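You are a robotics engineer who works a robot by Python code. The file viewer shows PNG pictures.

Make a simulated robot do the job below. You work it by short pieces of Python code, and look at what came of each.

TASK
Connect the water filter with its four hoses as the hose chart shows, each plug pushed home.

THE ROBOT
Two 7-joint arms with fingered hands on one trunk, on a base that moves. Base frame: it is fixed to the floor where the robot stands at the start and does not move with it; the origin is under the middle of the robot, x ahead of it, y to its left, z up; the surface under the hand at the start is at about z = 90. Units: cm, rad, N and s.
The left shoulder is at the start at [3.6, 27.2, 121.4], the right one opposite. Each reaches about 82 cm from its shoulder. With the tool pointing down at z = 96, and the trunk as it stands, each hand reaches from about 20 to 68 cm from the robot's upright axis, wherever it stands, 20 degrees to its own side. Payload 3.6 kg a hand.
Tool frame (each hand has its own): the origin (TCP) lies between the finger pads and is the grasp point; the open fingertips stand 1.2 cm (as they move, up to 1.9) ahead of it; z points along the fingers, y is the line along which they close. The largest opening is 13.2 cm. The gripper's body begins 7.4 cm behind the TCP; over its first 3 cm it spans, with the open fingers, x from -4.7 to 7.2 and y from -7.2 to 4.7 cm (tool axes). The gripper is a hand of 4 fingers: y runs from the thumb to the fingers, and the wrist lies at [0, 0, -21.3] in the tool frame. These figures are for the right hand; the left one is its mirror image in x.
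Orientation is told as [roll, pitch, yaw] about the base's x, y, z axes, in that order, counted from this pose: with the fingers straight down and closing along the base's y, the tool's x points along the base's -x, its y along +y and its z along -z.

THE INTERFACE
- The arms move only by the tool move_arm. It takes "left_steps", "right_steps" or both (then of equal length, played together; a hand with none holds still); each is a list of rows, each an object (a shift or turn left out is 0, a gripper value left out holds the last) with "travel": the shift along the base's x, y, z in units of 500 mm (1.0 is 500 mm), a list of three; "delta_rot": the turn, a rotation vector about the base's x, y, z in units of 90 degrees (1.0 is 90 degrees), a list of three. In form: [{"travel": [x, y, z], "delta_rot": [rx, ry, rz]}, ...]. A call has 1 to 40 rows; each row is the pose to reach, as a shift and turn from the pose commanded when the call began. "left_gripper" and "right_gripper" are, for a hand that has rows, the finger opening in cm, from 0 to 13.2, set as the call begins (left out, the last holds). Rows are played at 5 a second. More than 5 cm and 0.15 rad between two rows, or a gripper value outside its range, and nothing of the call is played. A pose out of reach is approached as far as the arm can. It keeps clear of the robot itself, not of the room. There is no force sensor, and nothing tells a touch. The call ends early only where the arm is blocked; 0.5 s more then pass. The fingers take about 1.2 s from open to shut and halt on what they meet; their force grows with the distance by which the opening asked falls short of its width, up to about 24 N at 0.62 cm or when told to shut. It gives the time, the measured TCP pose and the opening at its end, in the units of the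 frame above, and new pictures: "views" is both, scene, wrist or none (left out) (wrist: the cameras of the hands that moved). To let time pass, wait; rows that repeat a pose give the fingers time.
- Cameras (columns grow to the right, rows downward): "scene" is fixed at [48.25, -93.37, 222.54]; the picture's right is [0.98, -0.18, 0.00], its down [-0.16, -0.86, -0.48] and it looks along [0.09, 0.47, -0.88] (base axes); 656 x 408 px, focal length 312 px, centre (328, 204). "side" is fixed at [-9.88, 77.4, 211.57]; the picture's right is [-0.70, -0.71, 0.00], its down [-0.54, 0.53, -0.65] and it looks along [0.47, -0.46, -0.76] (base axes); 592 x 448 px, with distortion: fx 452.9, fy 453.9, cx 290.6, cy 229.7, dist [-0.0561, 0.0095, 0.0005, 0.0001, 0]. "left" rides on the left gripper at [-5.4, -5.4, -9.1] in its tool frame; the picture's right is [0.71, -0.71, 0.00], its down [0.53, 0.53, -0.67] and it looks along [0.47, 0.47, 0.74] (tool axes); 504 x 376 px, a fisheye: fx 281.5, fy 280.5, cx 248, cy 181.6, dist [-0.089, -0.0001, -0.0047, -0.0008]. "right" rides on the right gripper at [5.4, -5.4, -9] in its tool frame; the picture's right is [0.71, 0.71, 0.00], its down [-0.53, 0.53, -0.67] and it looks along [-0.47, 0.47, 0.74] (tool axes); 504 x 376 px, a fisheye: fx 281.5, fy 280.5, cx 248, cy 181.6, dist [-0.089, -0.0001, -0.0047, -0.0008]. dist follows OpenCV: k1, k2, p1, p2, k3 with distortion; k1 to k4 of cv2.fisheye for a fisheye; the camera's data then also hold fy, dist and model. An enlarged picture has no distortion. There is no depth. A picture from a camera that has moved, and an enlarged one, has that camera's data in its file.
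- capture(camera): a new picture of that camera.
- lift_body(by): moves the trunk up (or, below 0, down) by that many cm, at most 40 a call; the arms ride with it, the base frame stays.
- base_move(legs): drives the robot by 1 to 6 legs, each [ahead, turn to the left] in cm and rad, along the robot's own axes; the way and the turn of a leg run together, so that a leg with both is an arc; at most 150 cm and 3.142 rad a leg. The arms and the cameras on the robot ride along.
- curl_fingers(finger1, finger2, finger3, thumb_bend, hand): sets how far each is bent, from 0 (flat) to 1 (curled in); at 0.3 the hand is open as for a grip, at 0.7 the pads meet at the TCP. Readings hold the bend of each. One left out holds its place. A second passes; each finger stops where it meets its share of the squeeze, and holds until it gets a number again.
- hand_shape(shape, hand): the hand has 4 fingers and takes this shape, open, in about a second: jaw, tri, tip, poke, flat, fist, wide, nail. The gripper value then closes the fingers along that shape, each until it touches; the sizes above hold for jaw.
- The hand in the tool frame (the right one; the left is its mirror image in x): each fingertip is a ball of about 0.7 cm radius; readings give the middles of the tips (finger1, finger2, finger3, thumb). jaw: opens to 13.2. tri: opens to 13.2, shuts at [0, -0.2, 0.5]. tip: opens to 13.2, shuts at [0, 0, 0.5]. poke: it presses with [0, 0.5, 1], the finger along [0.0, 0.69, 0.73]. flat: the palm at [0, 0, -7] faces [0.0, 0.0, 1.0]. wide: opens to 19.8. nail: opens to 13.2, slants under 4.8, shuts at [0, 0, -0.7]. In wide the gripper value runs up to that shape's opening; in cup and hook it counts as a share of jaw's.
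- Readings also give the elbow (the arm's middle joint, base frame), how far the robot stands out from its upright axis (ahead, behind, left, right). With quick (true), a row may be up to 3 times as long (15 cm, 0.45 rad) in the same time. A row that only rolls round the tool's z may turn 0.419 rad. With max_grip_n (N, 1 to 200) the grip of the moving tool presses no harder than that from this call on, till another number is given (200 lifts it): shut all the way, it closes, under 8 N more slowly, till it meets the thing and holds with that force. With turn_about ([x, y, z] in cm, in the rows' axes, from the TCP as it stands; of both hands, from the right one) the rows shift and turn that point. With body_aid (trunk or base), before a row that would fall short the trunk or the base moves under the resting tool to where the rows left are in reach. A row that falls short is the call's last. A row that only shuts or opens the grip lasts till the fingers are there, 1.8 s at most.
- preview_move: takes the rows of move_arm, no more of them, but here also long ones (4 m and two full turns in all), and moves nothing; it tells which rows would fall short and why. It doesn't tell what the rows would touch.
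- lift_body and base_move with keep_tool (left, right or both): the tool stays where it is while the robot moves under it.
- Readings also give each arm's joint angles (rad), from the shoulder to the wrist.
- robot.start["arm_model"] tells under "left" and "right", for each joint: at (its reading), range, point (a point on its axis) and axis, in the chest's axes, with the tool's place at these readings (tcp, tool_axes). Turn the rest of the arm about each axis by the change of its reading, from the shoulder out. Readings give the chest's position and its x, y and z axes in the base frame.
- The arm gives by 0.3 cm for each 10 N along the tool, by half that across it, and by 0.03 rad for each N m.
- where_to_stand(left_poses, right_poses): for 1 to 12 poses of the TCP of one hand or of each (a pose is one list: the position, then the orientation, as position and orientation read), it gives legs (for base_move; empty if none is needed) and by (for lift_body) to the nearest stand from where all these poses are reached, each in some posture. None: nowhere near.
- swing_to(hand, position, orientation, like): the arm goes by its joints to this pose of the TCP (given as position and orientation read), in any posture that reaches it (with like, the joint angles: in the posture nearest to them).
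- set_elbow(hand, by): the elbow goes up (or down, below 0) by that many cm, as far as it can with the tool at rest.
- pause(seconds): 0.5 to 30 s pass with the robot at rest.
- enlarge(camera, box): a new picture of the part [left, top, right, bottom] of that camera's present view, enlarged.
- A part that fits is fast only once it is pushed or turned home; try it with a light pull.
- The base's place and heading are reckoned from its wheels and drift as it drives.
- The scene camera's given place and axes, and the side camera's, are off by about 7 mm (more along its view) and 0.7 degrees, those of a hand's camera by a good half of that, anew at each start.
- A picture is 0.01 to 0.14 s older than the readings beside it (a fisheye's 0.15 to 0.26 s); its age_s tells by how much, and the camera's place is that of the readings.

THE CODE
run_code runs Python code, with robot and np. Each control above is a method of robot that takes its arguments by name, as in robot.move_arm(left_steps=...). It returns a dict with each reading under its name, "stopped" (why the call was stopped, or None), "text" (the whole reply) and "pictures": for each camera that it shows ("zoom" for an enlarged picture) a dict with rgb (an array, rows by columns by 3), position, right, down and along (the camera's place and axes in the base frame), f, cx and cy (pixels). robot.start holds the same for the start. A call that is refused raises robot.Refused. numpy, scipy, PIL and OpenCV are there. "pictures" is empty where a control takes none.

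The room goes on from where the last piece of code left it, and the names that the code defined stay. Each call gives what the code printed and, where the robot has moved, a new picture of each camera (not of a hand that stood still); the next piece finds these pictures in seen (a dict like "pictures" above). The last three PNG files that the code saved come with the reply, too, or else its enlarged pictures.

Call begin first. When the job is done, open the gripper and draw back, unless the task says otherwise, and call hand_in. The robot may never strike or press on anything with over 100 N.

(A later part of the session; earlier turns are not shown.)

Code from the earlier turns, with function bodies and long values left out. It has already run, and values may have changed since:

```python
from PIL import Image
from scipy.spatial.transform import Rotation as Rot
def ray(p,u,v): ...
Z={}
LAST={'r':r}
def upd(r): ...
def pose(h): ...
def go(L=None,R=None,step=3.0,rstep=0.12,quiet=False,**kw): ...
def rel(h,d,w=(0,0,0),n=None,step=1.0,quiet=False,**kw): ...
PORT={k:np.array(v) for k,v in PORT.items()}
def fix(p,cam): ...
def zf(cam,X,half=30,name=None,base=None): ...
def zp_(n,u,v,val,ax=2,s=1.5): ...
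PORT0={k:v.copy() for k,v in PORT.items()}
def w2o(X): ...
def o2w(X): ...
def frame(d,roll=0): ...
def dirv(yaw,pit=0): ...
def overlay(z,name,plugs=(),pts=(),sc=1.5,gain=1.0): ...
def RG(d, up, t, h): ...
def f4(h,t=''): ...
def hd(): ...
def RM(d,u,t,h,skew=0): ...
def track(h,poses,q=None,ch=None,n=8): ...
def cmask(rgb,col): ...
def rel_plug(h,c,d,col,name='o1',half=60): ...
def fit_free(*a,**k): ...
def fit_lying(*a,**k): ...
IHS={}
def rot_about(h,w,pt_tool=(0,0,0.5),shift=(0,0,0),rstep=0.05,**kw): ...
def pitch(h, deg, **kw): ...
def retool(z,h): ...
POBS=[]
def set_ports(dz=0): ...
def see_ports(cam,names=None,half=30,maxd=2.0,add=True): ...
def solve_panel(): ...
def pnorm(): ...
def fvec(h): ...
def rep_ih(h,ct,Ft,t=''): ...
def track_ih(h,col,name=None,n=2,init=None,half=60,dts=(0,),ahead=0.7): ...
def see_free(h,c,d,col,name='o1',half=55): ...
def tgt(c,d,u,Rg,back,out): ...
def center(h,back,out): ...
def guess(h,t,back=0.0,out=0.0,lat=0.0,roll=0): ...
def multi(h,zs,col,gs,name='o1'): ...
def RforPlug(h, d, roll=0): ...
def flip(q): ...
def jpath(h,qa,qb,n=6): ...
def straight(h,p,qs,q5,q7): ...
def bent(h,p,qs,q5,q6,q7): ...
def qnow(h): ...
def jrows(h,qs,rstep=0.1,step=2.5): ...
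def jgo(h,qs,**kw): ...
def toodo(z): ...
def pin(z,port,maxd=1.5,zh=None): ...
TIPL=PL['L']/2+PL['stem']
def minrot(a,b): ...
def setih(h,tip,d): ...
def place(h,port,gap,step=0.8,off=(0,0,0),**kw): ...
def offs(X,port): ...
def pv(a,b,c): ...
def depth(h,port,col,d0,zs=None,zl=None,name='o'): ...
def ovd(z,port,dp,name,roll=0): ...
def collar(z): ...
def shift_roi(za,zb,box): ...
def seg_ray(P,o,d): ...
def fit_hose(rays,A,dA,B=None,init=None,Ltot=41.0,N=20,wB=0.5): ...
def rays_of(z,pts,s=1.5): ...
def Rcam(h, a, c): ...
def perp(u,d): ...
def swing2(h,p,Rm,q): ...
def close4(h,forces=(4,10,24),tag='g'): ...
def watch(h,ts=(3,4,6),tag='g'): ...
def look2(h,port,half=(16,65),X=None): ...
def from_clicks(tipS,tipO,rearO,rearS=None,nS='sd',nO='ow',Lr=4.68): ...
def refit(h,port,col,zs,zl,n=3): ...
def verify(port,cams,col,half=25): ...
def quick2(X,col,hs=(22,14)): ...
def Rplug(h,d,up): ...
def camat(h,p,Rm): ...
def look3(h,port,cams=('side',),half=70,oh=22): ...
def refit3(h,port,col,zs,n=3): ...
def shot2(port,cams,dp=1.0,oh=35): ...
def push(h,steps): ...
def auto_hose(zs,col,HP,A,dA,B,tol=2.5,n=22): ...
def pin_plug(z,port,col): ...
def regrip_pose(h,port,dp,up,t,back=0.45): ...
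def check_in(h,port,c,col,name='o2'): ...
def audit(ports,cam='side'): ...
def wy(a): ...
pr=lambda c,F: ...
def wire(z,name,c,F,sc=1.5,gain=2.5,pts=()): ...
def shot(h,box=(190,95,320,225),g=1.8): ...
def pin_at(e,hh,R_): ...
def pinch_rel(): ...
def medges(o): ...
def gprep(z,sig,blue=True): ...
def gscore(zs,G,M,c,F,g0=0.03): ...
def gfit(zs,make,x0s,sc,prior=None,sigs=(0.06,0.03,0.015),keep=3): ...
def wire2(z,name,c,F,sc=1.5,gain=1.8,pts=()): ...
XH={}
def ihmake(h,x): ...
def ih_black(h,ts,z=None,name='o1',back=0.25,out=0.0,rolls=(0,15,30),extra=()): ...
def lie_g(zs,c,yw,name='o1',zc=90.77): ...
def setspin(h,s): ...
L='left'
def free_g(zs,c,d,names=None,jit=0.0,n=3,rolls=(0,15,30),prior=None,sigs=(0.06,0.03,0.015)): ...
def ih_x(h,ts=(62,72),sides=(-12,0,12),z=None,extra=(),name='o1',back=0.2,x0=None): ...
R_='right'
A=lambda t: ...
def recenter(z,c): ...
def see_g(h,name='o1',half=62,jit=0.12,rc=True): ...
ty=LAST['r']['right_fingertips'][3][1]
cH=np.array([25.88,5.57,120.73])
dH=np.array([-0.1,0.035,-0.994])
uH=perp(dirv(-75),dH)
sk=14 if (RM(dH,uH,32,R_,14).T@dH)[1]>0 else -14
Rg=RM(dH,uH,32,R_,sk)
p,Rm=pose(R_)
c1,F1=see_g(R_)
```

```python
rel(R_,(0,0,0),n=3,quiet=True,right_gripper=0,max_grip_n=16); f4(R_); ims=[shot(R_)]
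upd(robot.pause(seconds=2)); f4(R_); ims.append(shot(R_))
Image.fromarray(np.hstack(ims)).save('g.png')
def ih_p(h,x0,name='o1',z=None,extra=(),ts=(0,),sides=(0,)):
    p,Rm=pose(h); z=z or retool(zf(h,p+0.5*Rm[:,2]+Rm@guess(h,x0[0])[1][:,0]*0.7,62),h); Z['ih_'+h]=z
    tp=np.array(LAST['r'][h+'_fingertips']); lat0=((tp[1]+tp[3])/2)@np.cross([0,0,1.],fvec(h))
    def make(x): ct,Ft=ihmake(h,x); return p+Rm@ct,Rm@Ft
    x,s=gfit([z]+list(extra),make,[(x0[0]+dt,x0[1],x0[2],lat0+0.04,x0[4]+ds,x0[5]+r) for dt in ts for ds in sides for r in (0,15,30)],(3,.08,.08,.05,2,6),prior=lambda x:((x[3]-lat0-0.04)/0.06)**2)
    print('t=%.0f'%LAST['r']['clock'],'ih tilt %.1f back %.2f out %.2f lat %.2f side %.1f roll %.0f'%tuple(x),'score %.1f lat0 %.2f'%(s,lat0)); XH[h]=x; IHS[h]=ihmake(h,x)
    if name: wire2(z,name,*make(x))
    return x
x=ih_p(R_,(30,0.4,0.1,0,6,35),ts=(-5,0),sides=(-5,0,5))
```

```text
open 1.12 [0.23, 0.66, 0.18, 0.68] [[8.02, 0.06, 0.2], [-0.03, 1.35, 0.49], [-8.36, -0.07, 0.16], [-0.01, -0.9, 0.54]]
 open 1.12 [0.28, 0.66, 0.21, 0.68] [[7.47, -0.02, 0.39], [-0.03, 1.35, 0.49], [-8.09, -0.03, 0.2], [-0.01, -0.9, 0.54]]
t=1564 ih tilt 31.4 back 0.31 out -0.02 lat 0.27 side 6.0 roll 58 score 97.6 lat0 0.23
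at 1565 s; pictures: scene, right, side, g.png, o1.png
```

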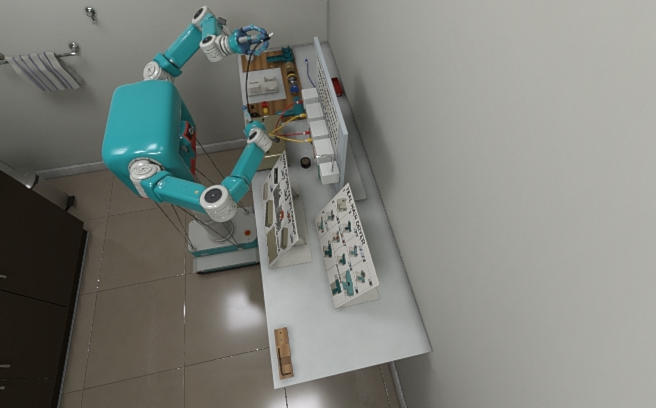

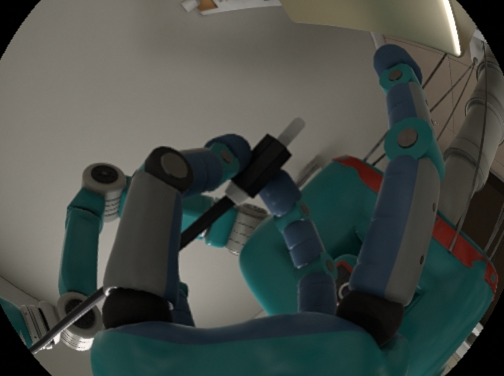

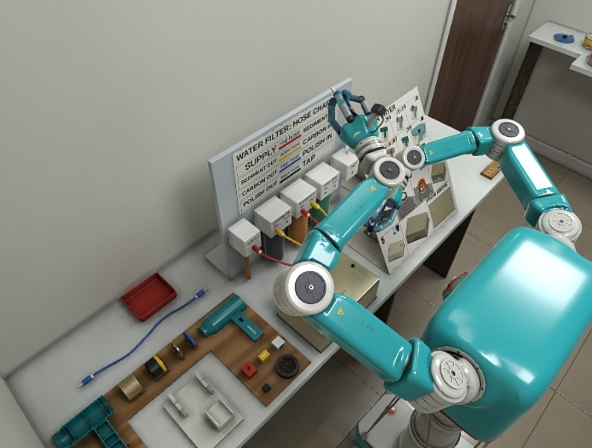

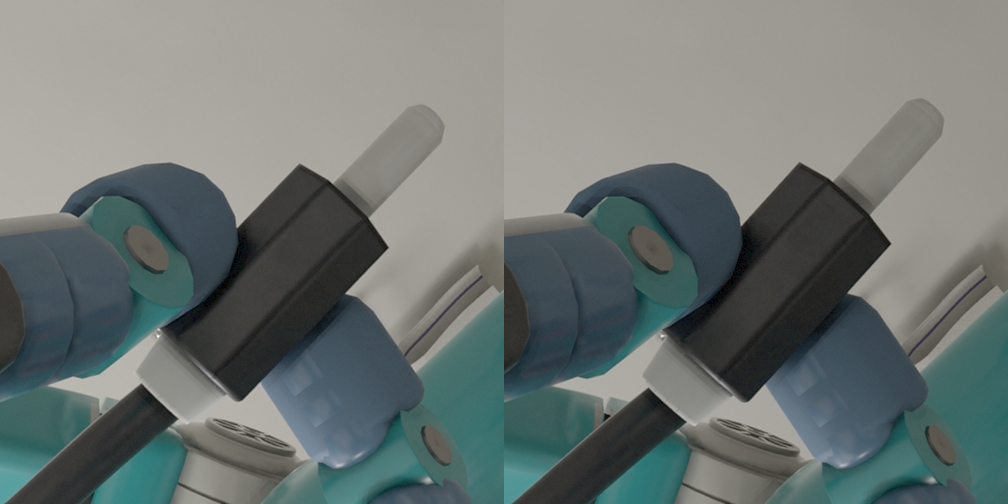

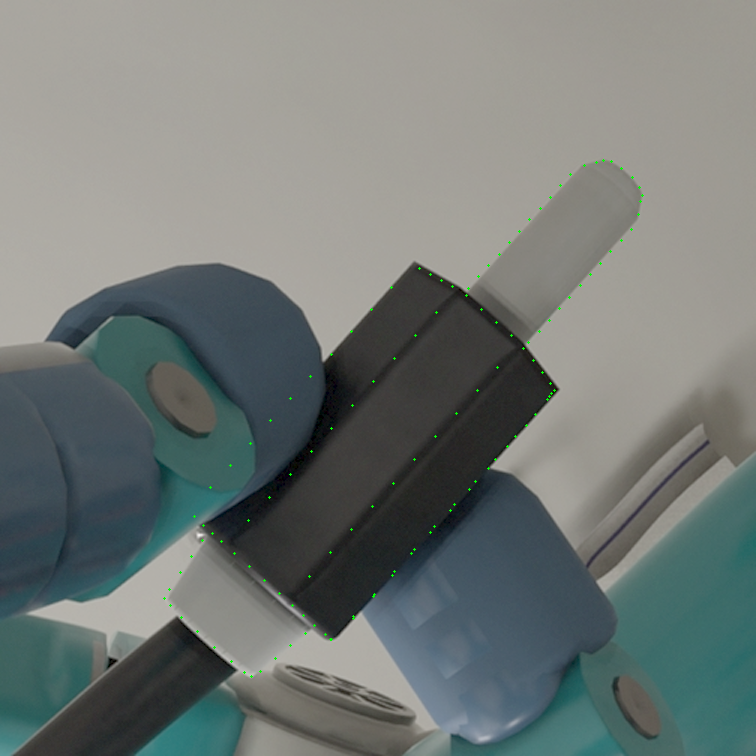

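```python
upd(robot.curl_fingers(finger1=0,hand=R_)); f4(R_)
n=pnorm(); upT=np.array([0,np.sin(np.radians(9)),np.cos(np.radians(9))])
Rt=Rplug(R_,n,upT); print(Rt.round(2))
R0_=pose(R_)[1]; Rh=Rot.from_rotvec(Rot.from_matrix(Rt@R0_.T).as_rotvec()/2).as_matrix()@R0_
W=lambda *a:w2o(np.array(a,float))
PLs=[(W(47,14,152),RG(dirv(0,10),[0,1,0.05],70,L)),(W(51,20,141),RG(dirv(0,0),[0,1,0.1],70,L)),(W(54,19,133),RG(n,[0,1,0.1],70,L)),(W(56,8,125),RG(n,[0,1,0.1],70,L))]
PRs=[(W(41,1,127),Rh),(W(51,-4,127),Rt),(W(55,-4,116),Rt),(W(55.2,-18.25,110.3),Rt)]
track(L,PLs); track(R_,PRs)
```

```text
open 7.79 [0.09, 0.66, 0.2, 0.68] [[9.17, 0.03, -0.52], [-0.03, 1.35, 0.49], [-8.09, -0.03, 0.2], [-0.01, -0.9, 0.54]]
[[ 0.84  0.13  0.52]
 [ 0.18 -0.98 -0.04]
 [ 0.51  0.13 -0.85]]
left [ 39.1  13.7 152. ] [ 2.05  1.04 -1.37  1.93  0.46 -0.99 -2.42] err 0.0 margin 0.48 elbow [ 10.  48. 146.] wrist [ 19.  21. 149.]
left [ 43.1  19.7 141. ] [ 1.95  1.17 -1.54  1.99  0.43 -0.82 -2.35] err 0.0 margin 0.51 elbow [  9.  52. 143.] wrist [ 23.  27. 142.]
left [ 46.1  18.7 133. ] [ 1.79  1.05 -1.59  1.94  0.17 -0.89 -2.2 ] err 0.0 margin 0.51 elbow [ 13.  51. 139.] wrist [ 26.  25. 134.]
left [ 48.1   7.7 125. ] [ 1.69  0.65 -1.6   1.69  0.03 -1.03 -2.12] err 0.0 margin 0.57 elbow [ 19.  41. 134.] wrist [ 28.  14. 126.]
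right [ 33.1   0.7 127. ] [ 1.93  0.79 -1.43  1.35 -0.91  1.37 -0.12] err 0.0 margin 0.62 elbow [ 15. -29. 142.] wrist [ 33.  -7. 147.]
right [ 43.1  -4.3 127. ] [ 2.07  0.72 -1.65  1.38 -1.49  1.28 -0.65] err 0.0 margin 0.58 elbow [ 14. -26. 145.] wrist [ 32.  -3. 145.]
right [ 47.1  -4.3 116. ] [ 1.86  0.62 -1.68  1.31 -1.66  1.13 -0.61] err 0.0 margin 0.73 elbow [ 18. -25. 139.] wrist [ 36.  -3. 134.]
right [ 47.3 -18.6 110.3] [ 1.68  0.94 -1.69  1.49 -1.79  1.   -0.72] err 0.0 margin 0.85 elbow [ 15. -36. 135.] wrist [ 36. -18. 128.]
at 1569 s; pictures: scene, right, side
```

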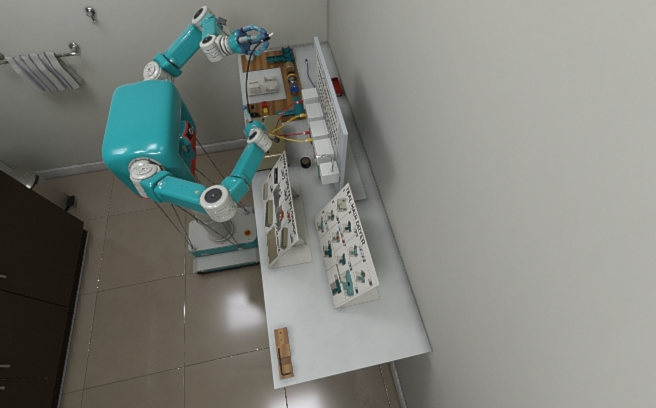

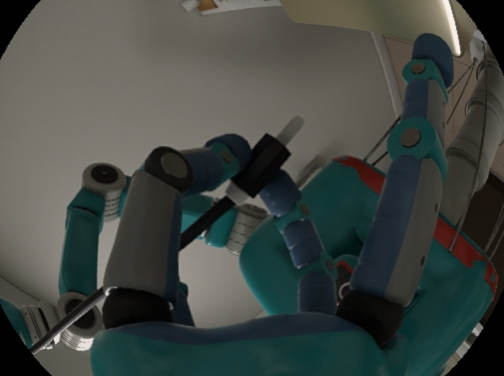

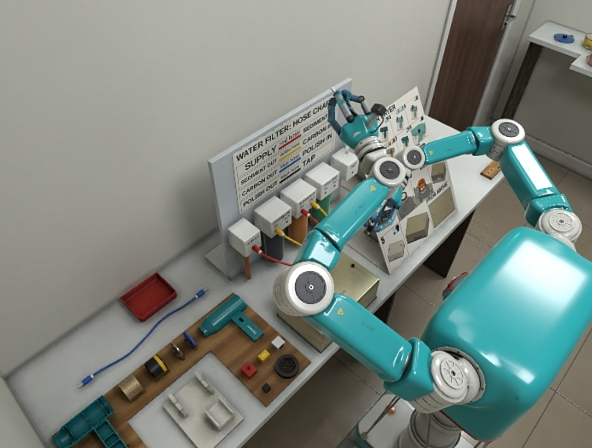

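```python
for a,b_ in list(zip(PLs,PRs))[:2]:
    r=go(L=a,R=b_,step=2.0,rstep=0.1)
    if r['stopped']: break
f4(L); f4(R_)
x=ih_p(R_,x,ts=(-6,0,6),sides=(-3,3))
zf('side',(50,0,125),90,'zs'); zf('scene',(50,0,125),60,'zc')
POBS.clear(); see_ports(L,['CO','PI','PO','TA']); see_ports(R_,['CO','PI','PO','TA'])
```

```text
left [ 39.06  13.77 152.05] [-103.2, -50.0, 80.0] open 0.85 q [1.89, 0.99, -1.15, 1.93, 0.47, -1.06, -2.57] elb [13.0, 48.0, 143.0]
right [ 33.25   0.55 127.09] [-19.4, -10.7, 154.0] open 8.09 q [1.93, 0.79, -1.43, 1.35, -0.91, 1.38, -0.12] elb [15.0, -30.0, 142.0]
left [ 43.1   19.6  140.99] [-86.5, -50.4, 67.2] open 0.85 q [1.71, 1.13, -1.22, 1.98, 0.5, -0.91, -2.59] elb [11.0, 53.0, 138.0]
right [ 42.94  -4.3  126.98] [8.9, 30.5, -168.3] open 8.09 q [2.06, 0.72, -1.64, 1.39, -1.5, 1.29, -0.64] elb [14.0, -26.0, 145.0]
 open 0.85 [0.68, 0.64, 0.63, 0.69] [[-1.05, 0.01, 0.49], [0.02, 1.58, 0.52], [1.72, -0.02, 0.57], [-0.05, -0.9, 0.67]]
 open 8.09 [0.06, 0.66, 0.19, 0.68] [[9.46, 0.07, -0.77], [-0.03, 1.35, 0.49], [-8.2, 0.01, 0.16], [-0.01, -0.9, 0.54]]
t=1575 ih tilt 33.9 back 0.32 out -0.04 lat 0.22 side 3.6 roll 104 score 90.9 lat0 0.23
left {'CO': [0.2, 0.55]}
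right {'PO': [1.63, 2.82]}
at 1578 s; pictures: scene, right, left, side, o1.png, zs.png, zc.png
```

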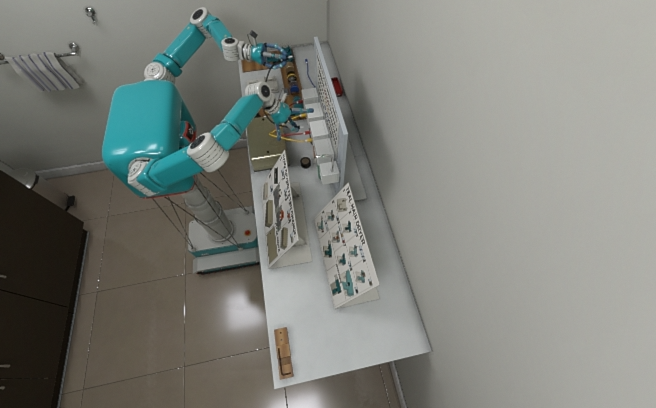

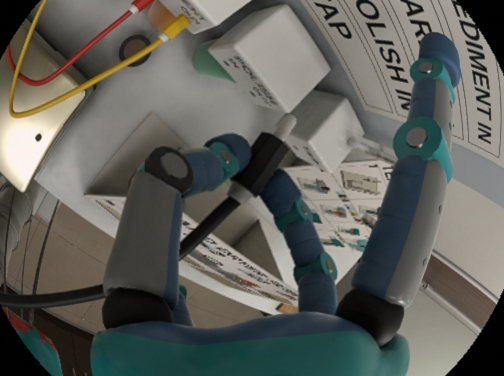

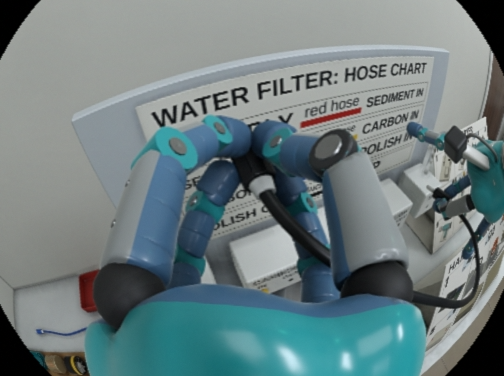

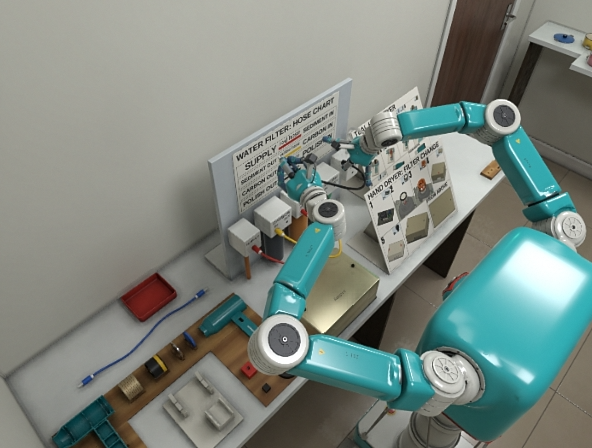

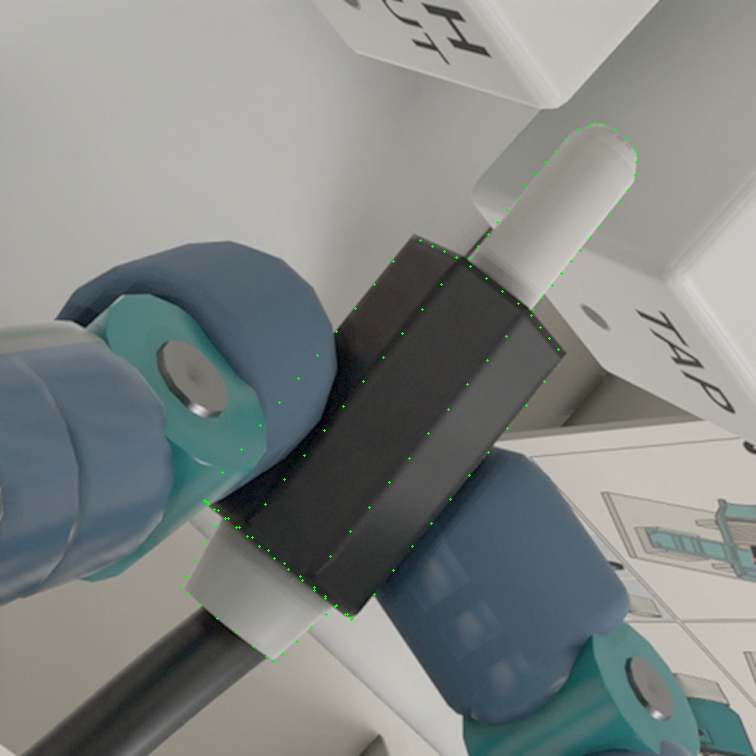

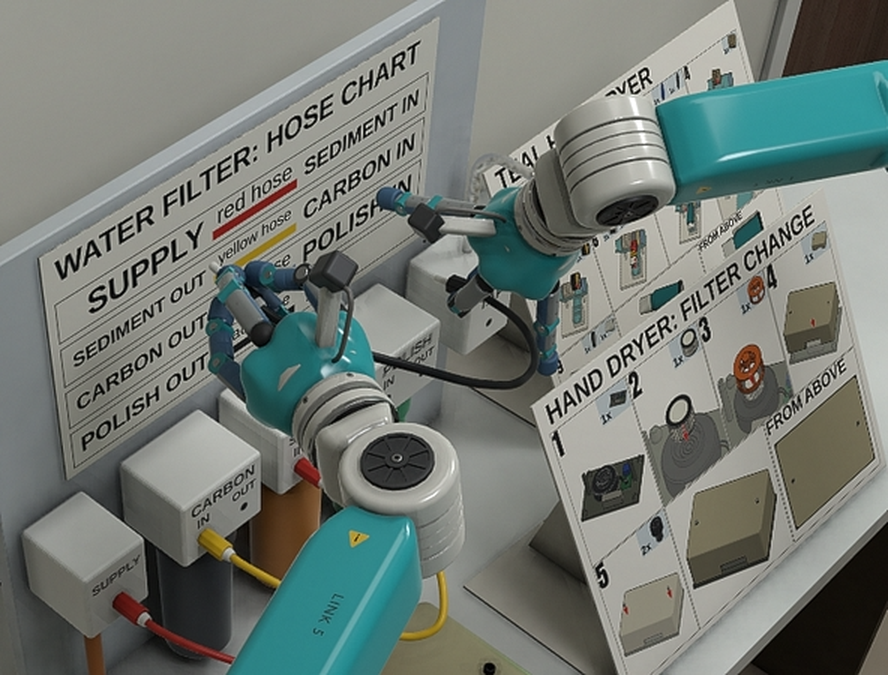

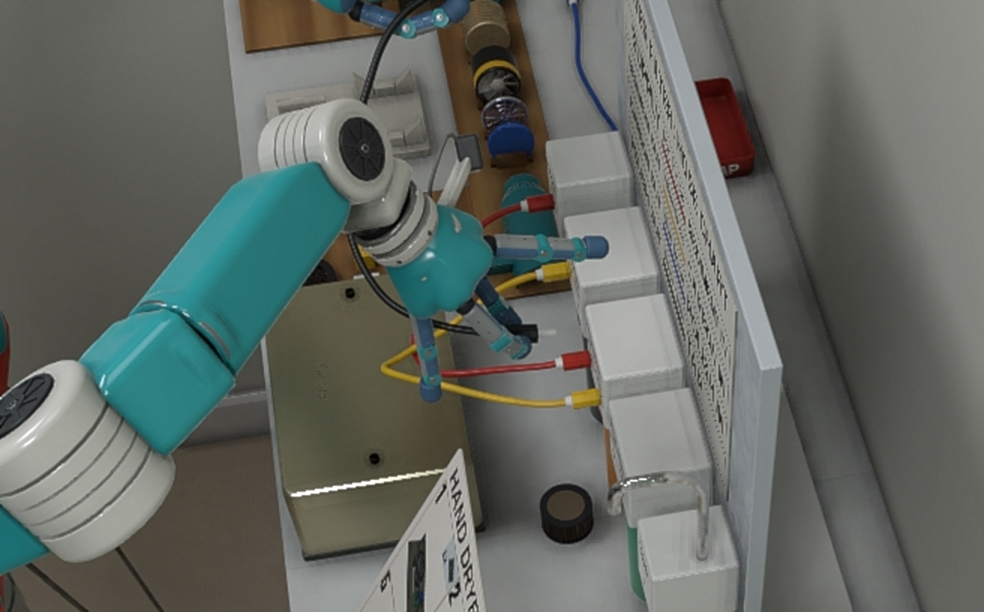

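```python
z=retool(fix(robot.enlarge(camera=R_,box=[160,10,330,180])['pictures']['zoom'],R_),R_); Z['pp']=z
overlay(z,'o1',pts=list(PORT.values()),sc=2,gain=1.3)
print(zp_('ih_right',594,317,109.96),PORT['TA'])
sr=retool(fix(seen['right'],R_),R_); overlay(sr,'o2',pts=[W(45.4,-7,116.6),W(45.4,-20,116.6),W(45.4,-49,116.6),W(56.6,-19.9,123),W(63.6,-19.8,115)]+list(PORT.values()),sc=2.5)
```

```text
[ 50.84 -18.46 109.96] [ 51.19 -18.56 109.96]
at 1582 s; pictures: o1.png, o2.png
```

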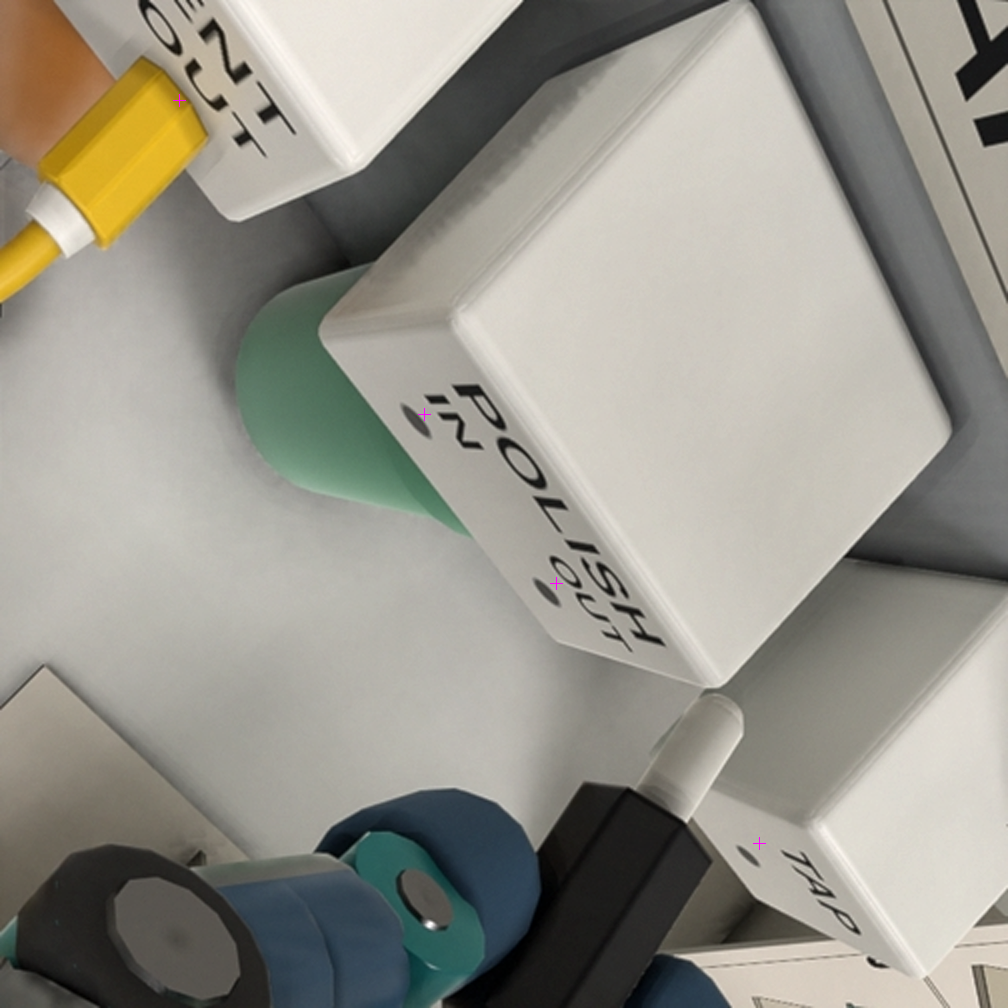

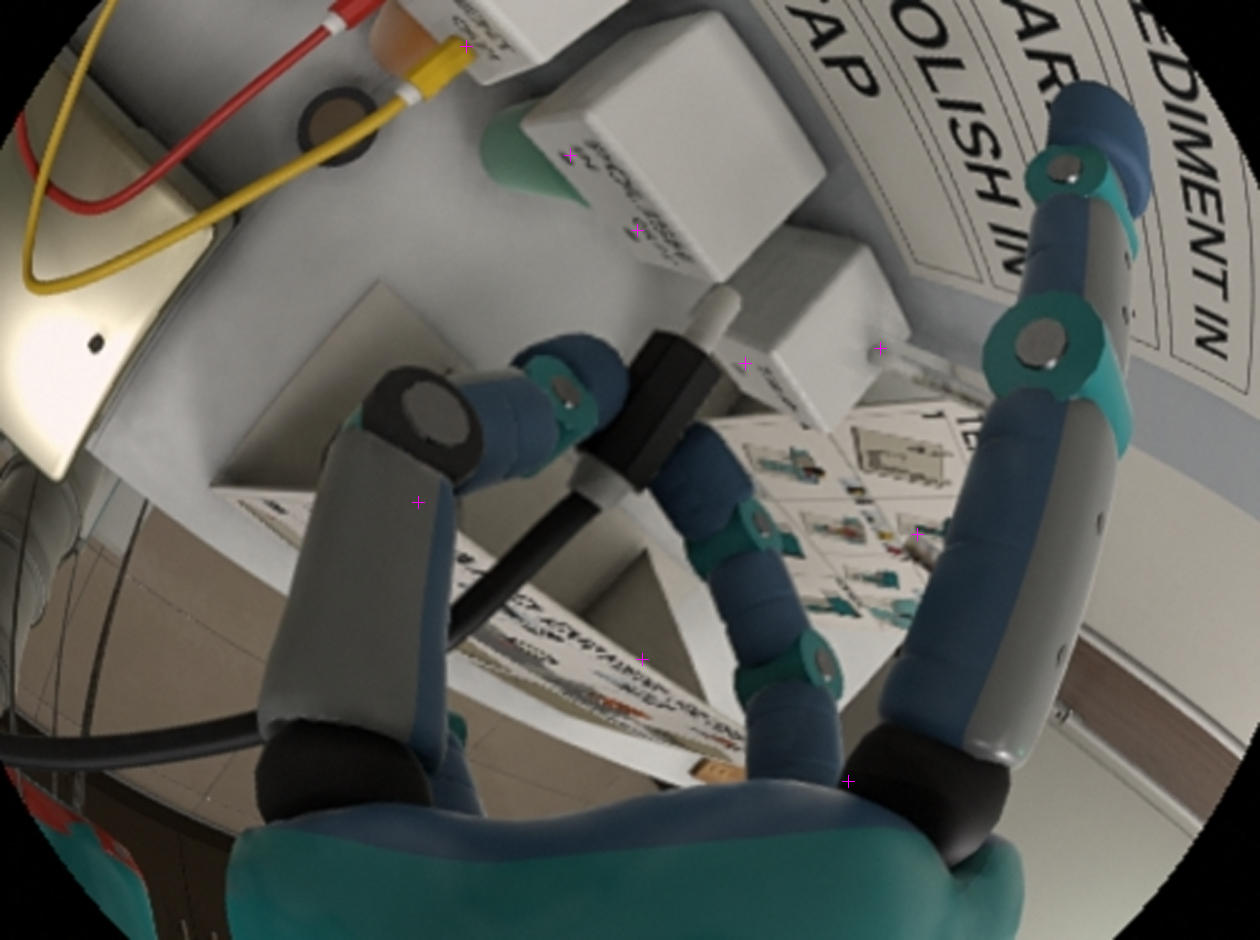

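```python
POBS[:]=POBS[:1]
POBS.append([(k,*ray(Z['pp'],u/2,v/2),1) for k,(u,v) in dict(PI=(415.5,420.5),PO=(546.5,592.5),TA=(748.5,855.5)).items()])
solve_panel(); n=pnorm()
def hand_pts(h,p,Rm):
    # rough sphere model of the hand: (centre, radius)
    tp=np.array(LAST['r'][h+'_fingertips']); S=[]
    for t in tp:
        rho=np.hypot(t[0],t[1]); e=np.r_[t[:2]/max(rho,1e-6),0] if rho>0.3 else None
        if e is None: continue
        kn=e*np.interp(rho,[1.1,3.2,7.5,10],[3.7,4.6,6.4,7.3])+[0,0,np.interp(rho,[1.1,7.5,10],[-3.1,-3.7,-4.4])]; bs=e*3.5+[0,0,-7.4]
        for s in np.linspace(0,1,5): S+=[(t+(kn-t)*s,0.85),(kn+(bs-kn)*s,0.9)]
        S.append((e*3.3+[0,0,-8.6],1.4))
    S+=[(np.array([0,0,-z]),r) for z,r in ((9.3,3.3),(11,3.0),(12.5,2.8),(14,2.9),(15.5,2.9),(17,3.3),(21.3,5.2))]
    cx=-1 if h=='left' else 1; S+=[(np.array([5.9*cx,-5.9,-10]),1.5),(np.array([4*cx,-4,-10]),0.8)]
    return [(p+Rm@c,r) for c,r in S]
def clear(h,p,Rm,pr=True):
    out=dict(sign=9,heads=9,panel=9,spout=9); Rp_=Rot.from_euler('z',1.5,degrees=True).as_matrix()
    for c,r in hand_pts(h,p,Rm):
        w=o2w(c); a=np.array([31.3,90]); b=np.array([45.4,116.6]); q=w[[0,2]]; s=np.clip((q-a)@(b-a)/((b-a)@(b-a)),0,1); dxz=np.linalg.norm(q-a-s*(b-a))
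        out['sign']=min(out['sign'],np.hypot(dxz,max(0,w[1]+7))-r-0.2)
        l=Rp_.T@(w-PORT0['TA']); out['heads']=min(out['heads'],np.hypot(max(0,-l[0]),max(0,l[2]-5.04,-2.06-l[2]))-r); out['panel']=min(out['panel'],7.2-l[0]-r)
        sp=np.array([(63.6,-19.8,z) for z in np.arange(115,124.1,.5)]+[(60.1+3.5*np.cos(t),-19.85,124+3.5*np.sin(t)) for t in np.linspace(0,np.pi,20)]+[(56.6,-19.9,123)])
        out['spout']=min(out['spout'],np.linalg.norm(sp-w,axis=1).min()-r-0.55)
    if pr: print(h,o2w(p).round(1),{k:round(v,2) for k,v in out.items()})
    return out
Rt=Rplug(R_,n,[0,np.sin(np.radians(8)),1]); ct,Ft=IHS[R_]
def tp_(port,gap,dy=0,dz=0,Rn=None): Rn=Rt if Rn is None else Rn; ct,Ft=IHS[R_]; return PORT[port]+pv(-gap,dy,dz)-Rn@(ct+TIPL*Ft[:,0])
for a in ((0.8,14,6),(0.8,9,3),(0.7,5,0.5),(0.5,0,0),(-1,0,0),(-1.62,0,0)): clear(R_,tp_('TA',*a),Rt)
```

```text
panel yaw -0.98 dz 0.03 rms 0.008 views 2 SU [ 50.31  27.1  109.99] PO [ 50.69  -9.21 109.99]
right [ 54.4  -4.1 116.3] {'sign': np.float64(1.47), 'heads': np.float64(3.3), 'panel': np.float64(3.28), 'spout': 9}
right [ 54.5  -9.1 113.3] {'sign': np.float64(0.85), 'heads': np.float64(3.15), 'panel': np.float64(3.28), 'spout': np.float64(8.64)}
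right [ 54.7 -13.1 110.8] {'sign': np.float64(0.25), 'heads': np.float64(0.81), 'panel': np.float64(3.17), 'spout': np.float64(6.74)}
right [ 55.1 -18.1 110.3] {'sign': np.float64(0.74), 'heads': np.float64(0.31), 'panel': np.float64(2.97), 'spout': np.float64(1.83)}
right [ 56.6 -18.1 110.3] {'sign': np.float64(2.16), 'heads': np.float64(0.31), 'panel': np.float64(1.47), 'spout': np.float64(1.67)}
right [ 57.2 -18.1 110.3] {'sign': np.float64(2.76), 'heads': np.float64(0.31), 'panel': np.float64(0.85), 'spout': np.float64(1.63)}
at 1582 s; pictures: none, as the robot has not moved
```

```python
upd(robot.curl_fingers(finger1=0,hand=R_))
RL=RG(n,[0,1,0.1],70,L)
go(L=(W(55,20,133),RL),R=(tp_('TA',0.8,14,6),Rt),step=1.5)
go(L=(W(56,16,129),RL),R=(tp_('TA',0.6,9.3,1.5),Rt),step=1.2)
f4(L); f4(R_)
x=ih_p(R_,x,ts=(-3,3),sides=(0,))
zf('side',(51,-8,116),60,'zs'); zf('scene',(51,-8,116),36,'zc')
```

```text
left [ 47.23  19.82 133.03] [-86.9, -50.6, 68.1] open 0.83 q [1.53, 1.04, -1.25, 1.9, 0.23, -0.85, -2.49] elb [14.0, 53.0, 133.0]
right [ 46.14  -4.11 116.34] [8.4, 33.2, -171.6] open 8.28 q [1.9, 0.64, -1.72, 1.4, -1.7, 1.13, -0.46] elb [17.0, -25.0, 140.0]
left [ 48.24  15.64 128.95] [-87.0, -49.9, 68.6] open 0.83 q [1.47, 0.88, -1.27, 1.83, 0.1, -0.92, -2.44] elb [16.0, 49.0, 130.0]
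right [ 46.73  -9.34 111.91] [9.0, 32.9, -170.6] open 8.31 q [1.83, 0.74, -1.79, 1.48, -1.78, 1.03, -0.45] elb [17.0, -29.0, 138.0]
 open 0.83 [0.68, 0.64, 0.63, 0.69] [[-1.06, 0.05, 0.57], [0.04, 1.75, 0.55], [1.72, -0.02, 0.57], [-0.05, -0.9, 0.67]]
 open 8.31 [0.04, 0.66, 0.19, 0.68] [[9.61, -0.05, -0.91], [-0.03, 1.35, 0.49], [-8.29, 0.0, 0.09], [-0.08, -1.06, 0.56]]
t=1591 ih tilt 53.4 back 0.40 out 0.03 lat 0.24 side 0.3 roll 142 score 70.1 lat0 0.15
at 1593 s; pictures: scene, right, left, side, o1.png, zs.png, zc.png
```

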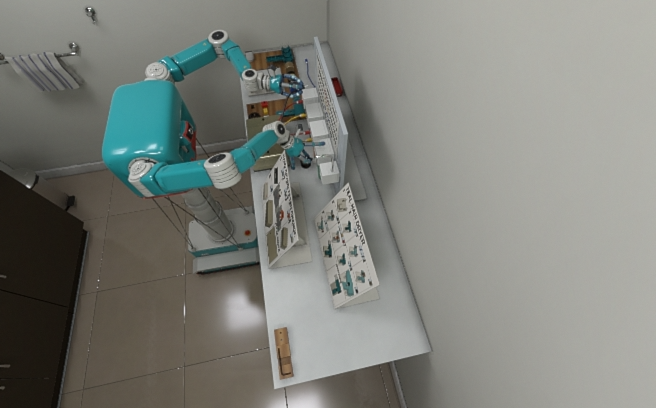

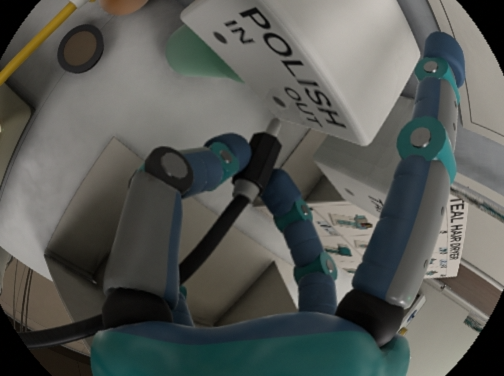

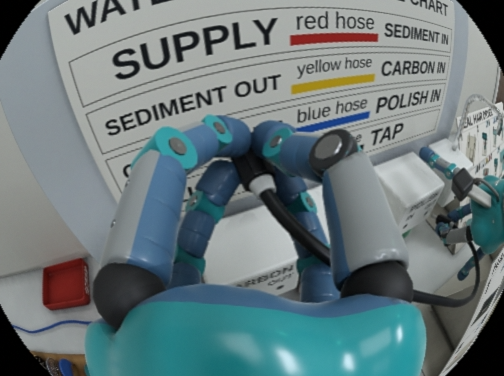

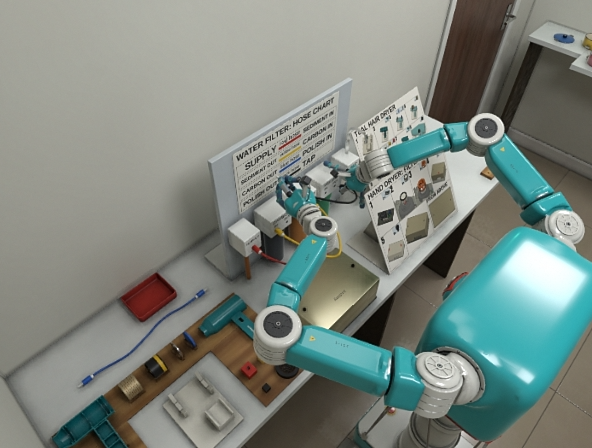

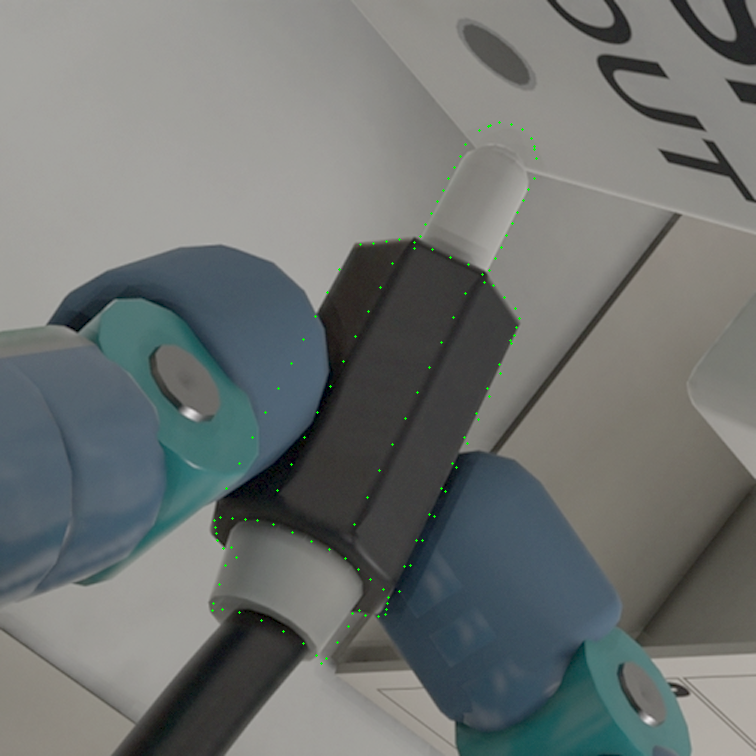

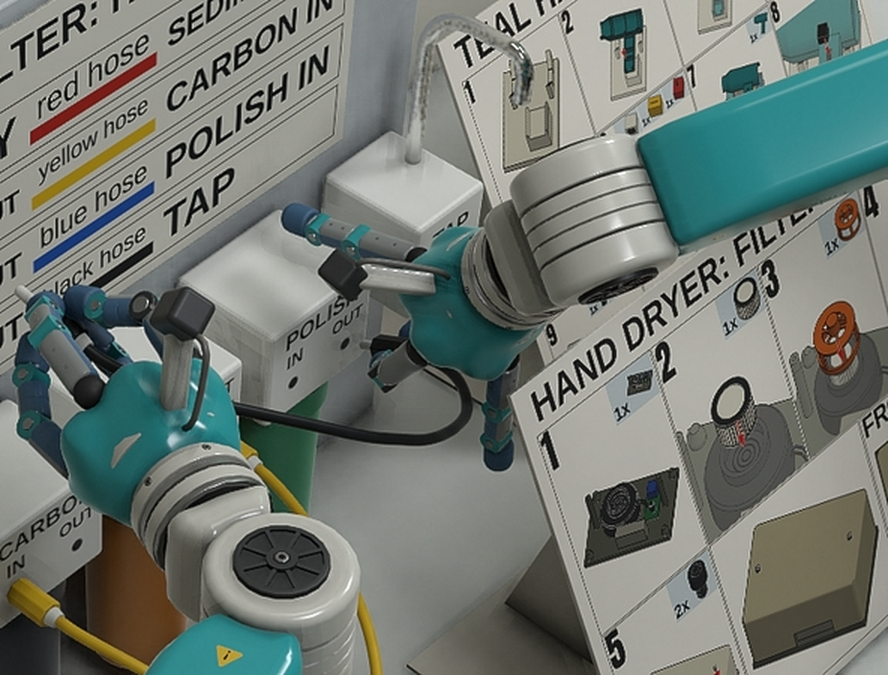

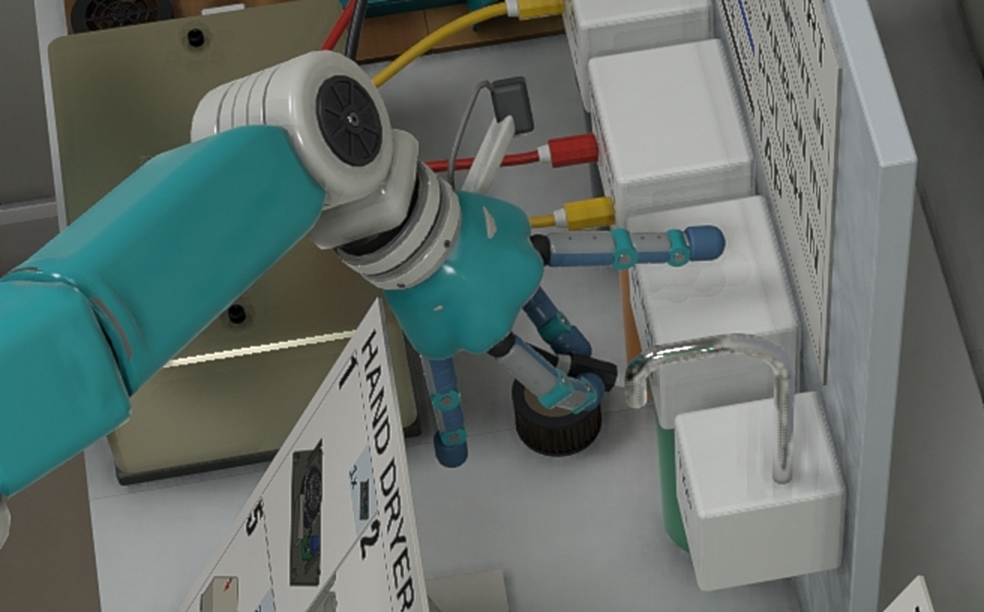

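```python
IHN=ihmake(R_,(33.5,0.35,0.0,0.2,2.5,10))
def tpn(port,gap,dy=0,dz=0,Rn=None): Rn=Rt if Rn is None else Rn; ct,Ft=IHN; return PORT[port]+pv(-gap,dy,dz)-Rn@(ct+TIPL*Ft[:,0])
clear(R_,tpn('TA',0.5,3,0.8),Rt)
go(L=(W(55,6,121.5),RL),R=(tpn('TA',0.5,3,0.8),Rt),step=1.5)
x=ih_p(R_,x,ts=(0,6),sides=(0,))
upd(robot.pause(seconds=3)); x=ih_p(R_,x,ts=(-4,2),sides=(0,)); f4(R_); f4(L)
zf('side',(51,-8,116),60,'zs'); zf('scene',(51,-8,116),36,'zc')
```

```text
right [ 55.  -15.2 111.2] {'sign': np.float64(0.43), 'heads': np.float64(1.32), 'panel': np.float64(2.96), 'spout': np.float64(4.8)}
left [ 46.99   5.87 121.57] [-87.4, -50.5, 68.4] open 0.83 q [1.41, 0.56, -1.34, 1.69, -0.1, -1.06, -2.37] elb [19.0, 41.0, 125.0]
right [ 46.7  -15.15 111.33] [8.4, 33.1, -171.0] open 8.32 q [1.79, 0.88, -1.8, 1.55, -1.81, 0.97, -0.5] elb [15.0, -34.0, 138.0]
t=1599 ih tilt 57.3 back 0.43 out -0.00 lat 0.19 side 3.8 roll 148 score 90.4 lat0 0.15
t=1602 ih tilt 57.2 back 0.42 out -0.01 lat 0.19 side 4.3 roll 195 score 81.7 lat0 0.15
 open 8.32 [0.04, 0.66, 0.19, 0.68] [[9.74, 0.03, -0.93], [-0.03, 1.35, 0.49], [-8.29, 0.0, 0.09], [-0.08, -1.06, 0.56]]
 open 0.83 [0.68, 0.64, 0.63, 0.69] [[-1.06, 0.05, 0.57], [0.04, 1.75, 0.55], [1.79, 0.02, 0.62], [-0.05, -0.9, 0.67]]
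at 1602 s; pictures: scene, right, left, side, o1.png, zs.png, zc.png
```

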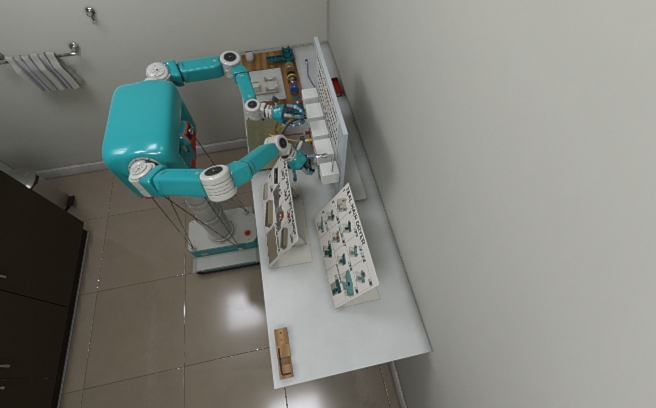

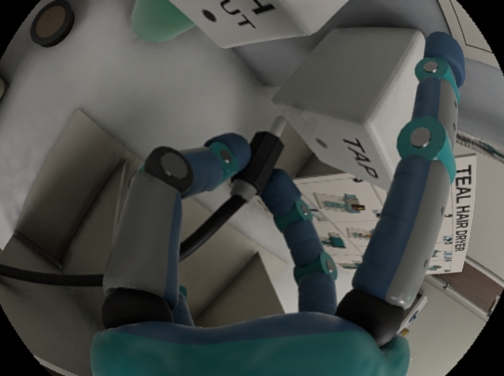

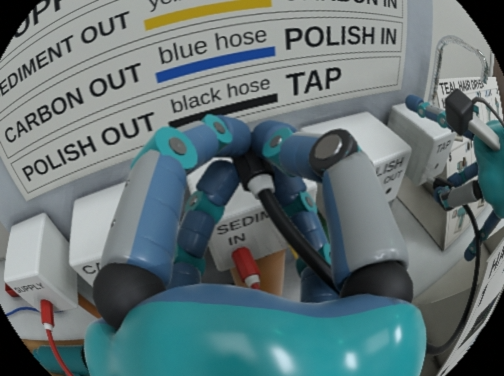

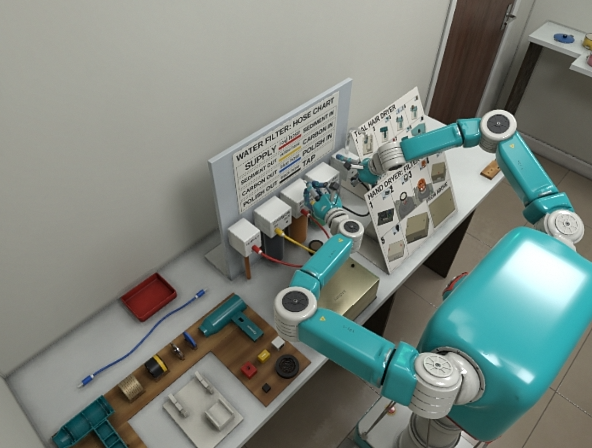

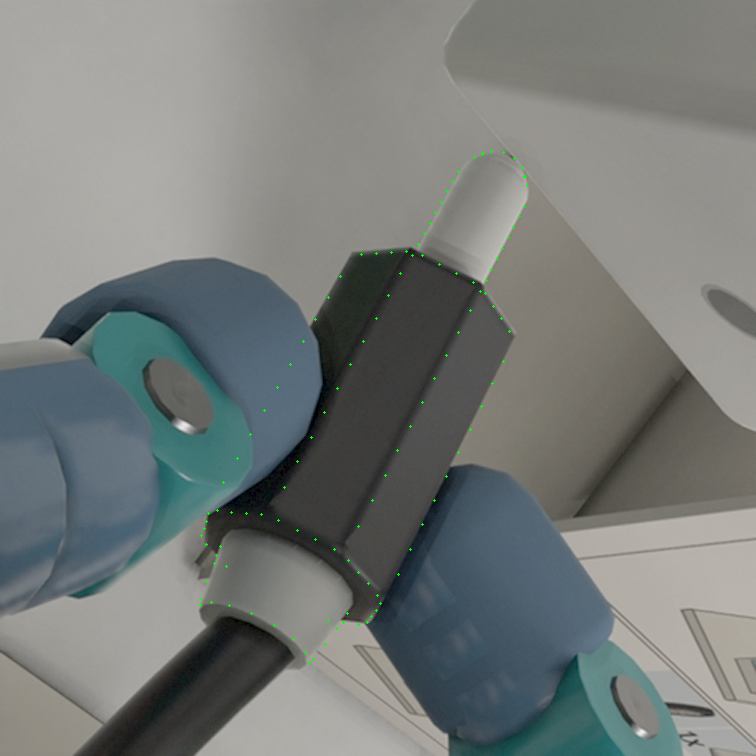

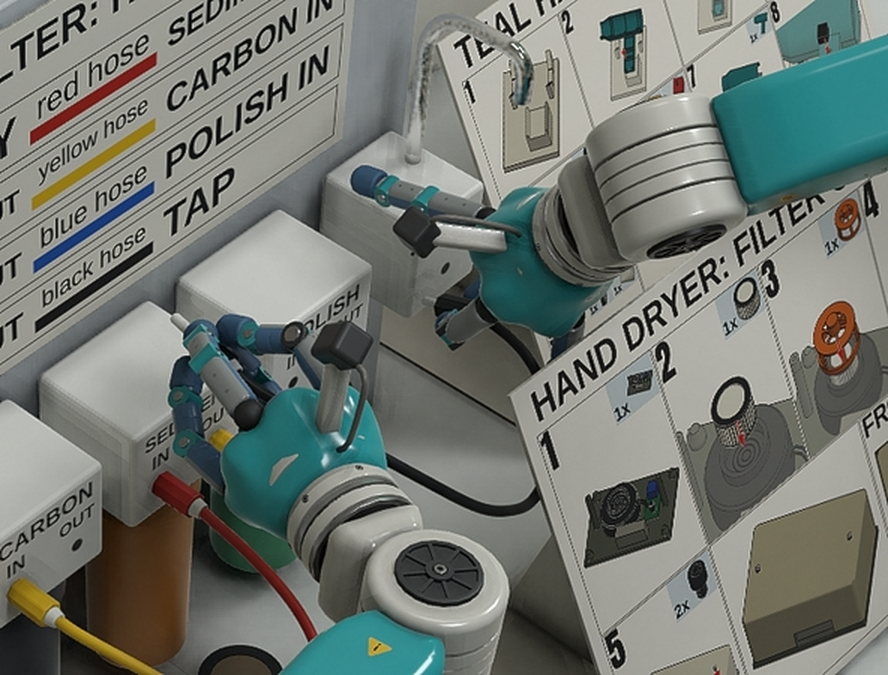

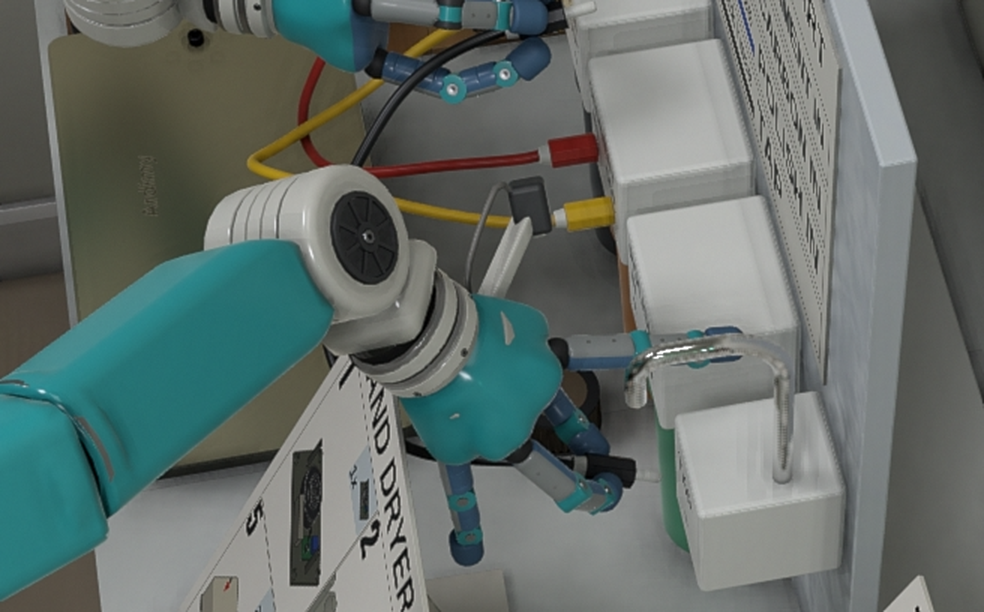

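```python
def pinch_at(e,dy,hh): return PORT['TA']+pv(-e,dy,5.04+hh)-Rt@np.array([0,0.17,0.5])
clear(R_,pinch_at(3.9,8.5,2.2),Rt); clear(R_,pinch_at(2.2,8.5,0.2),Rt)
go(L=(W(55,11,124),RL),R=(tpn('TA',0.5,8.5,2.5),Rt),step=1.5,quiet=True)
go(L=(W(55,12,127),RL),R=(pinch_at(3.8,8.5,2.3),Rt),step=1.5,quiet=True)
go(R=(pinch_at(2.2,8.5,2.0),Rt),step=0.8,quiet=True)
x=ih_p(R_,x,ts=(-4,2),sides=(0,))
go(R=(pinch_at(2.2,8.5,0.9),Rt),step=0.2,quiet=True)
x=ih_p(R_,x,ts=(-14,-8,-2),sides=(0,)); print(offs(pose(R_)[0]+pose(R_)[1]@[0,.17,.5],'TA'))
zf('side',(56,-9,117),22,'zs'); zf('scene',(56,-9,117),14,'zc')
```

```text
right [ 54.7  -9.7 117.6] {'sign': np.float64(0.58), 'heads': np.float64(3.63), 'panel': np.float64(3.0), 'spout': np.float64(6.37)}
right [ 56.4  -9.6 115.6] {'sign': np.float64(2.34), 'heads': np.float64(1.35), 'panel': np.float64(1.3), 'spout': np.float64(6.52)}
t=1606 ih tilt 51.2 back 0.43 out 0.01 lat 0.20 side 4.3 roll 240 score 78.8 lat0 0.15
t=1607 ih tilt 46.0 back 0.47 out 0.09 lat 0.22 side 1.5 roll 280 score 79.0 lat0 0.15
[-2.29  8.53  5.89]
at 1607 s; pictures: scene, right, left, side, o1.png, zs.png, zc.png
```

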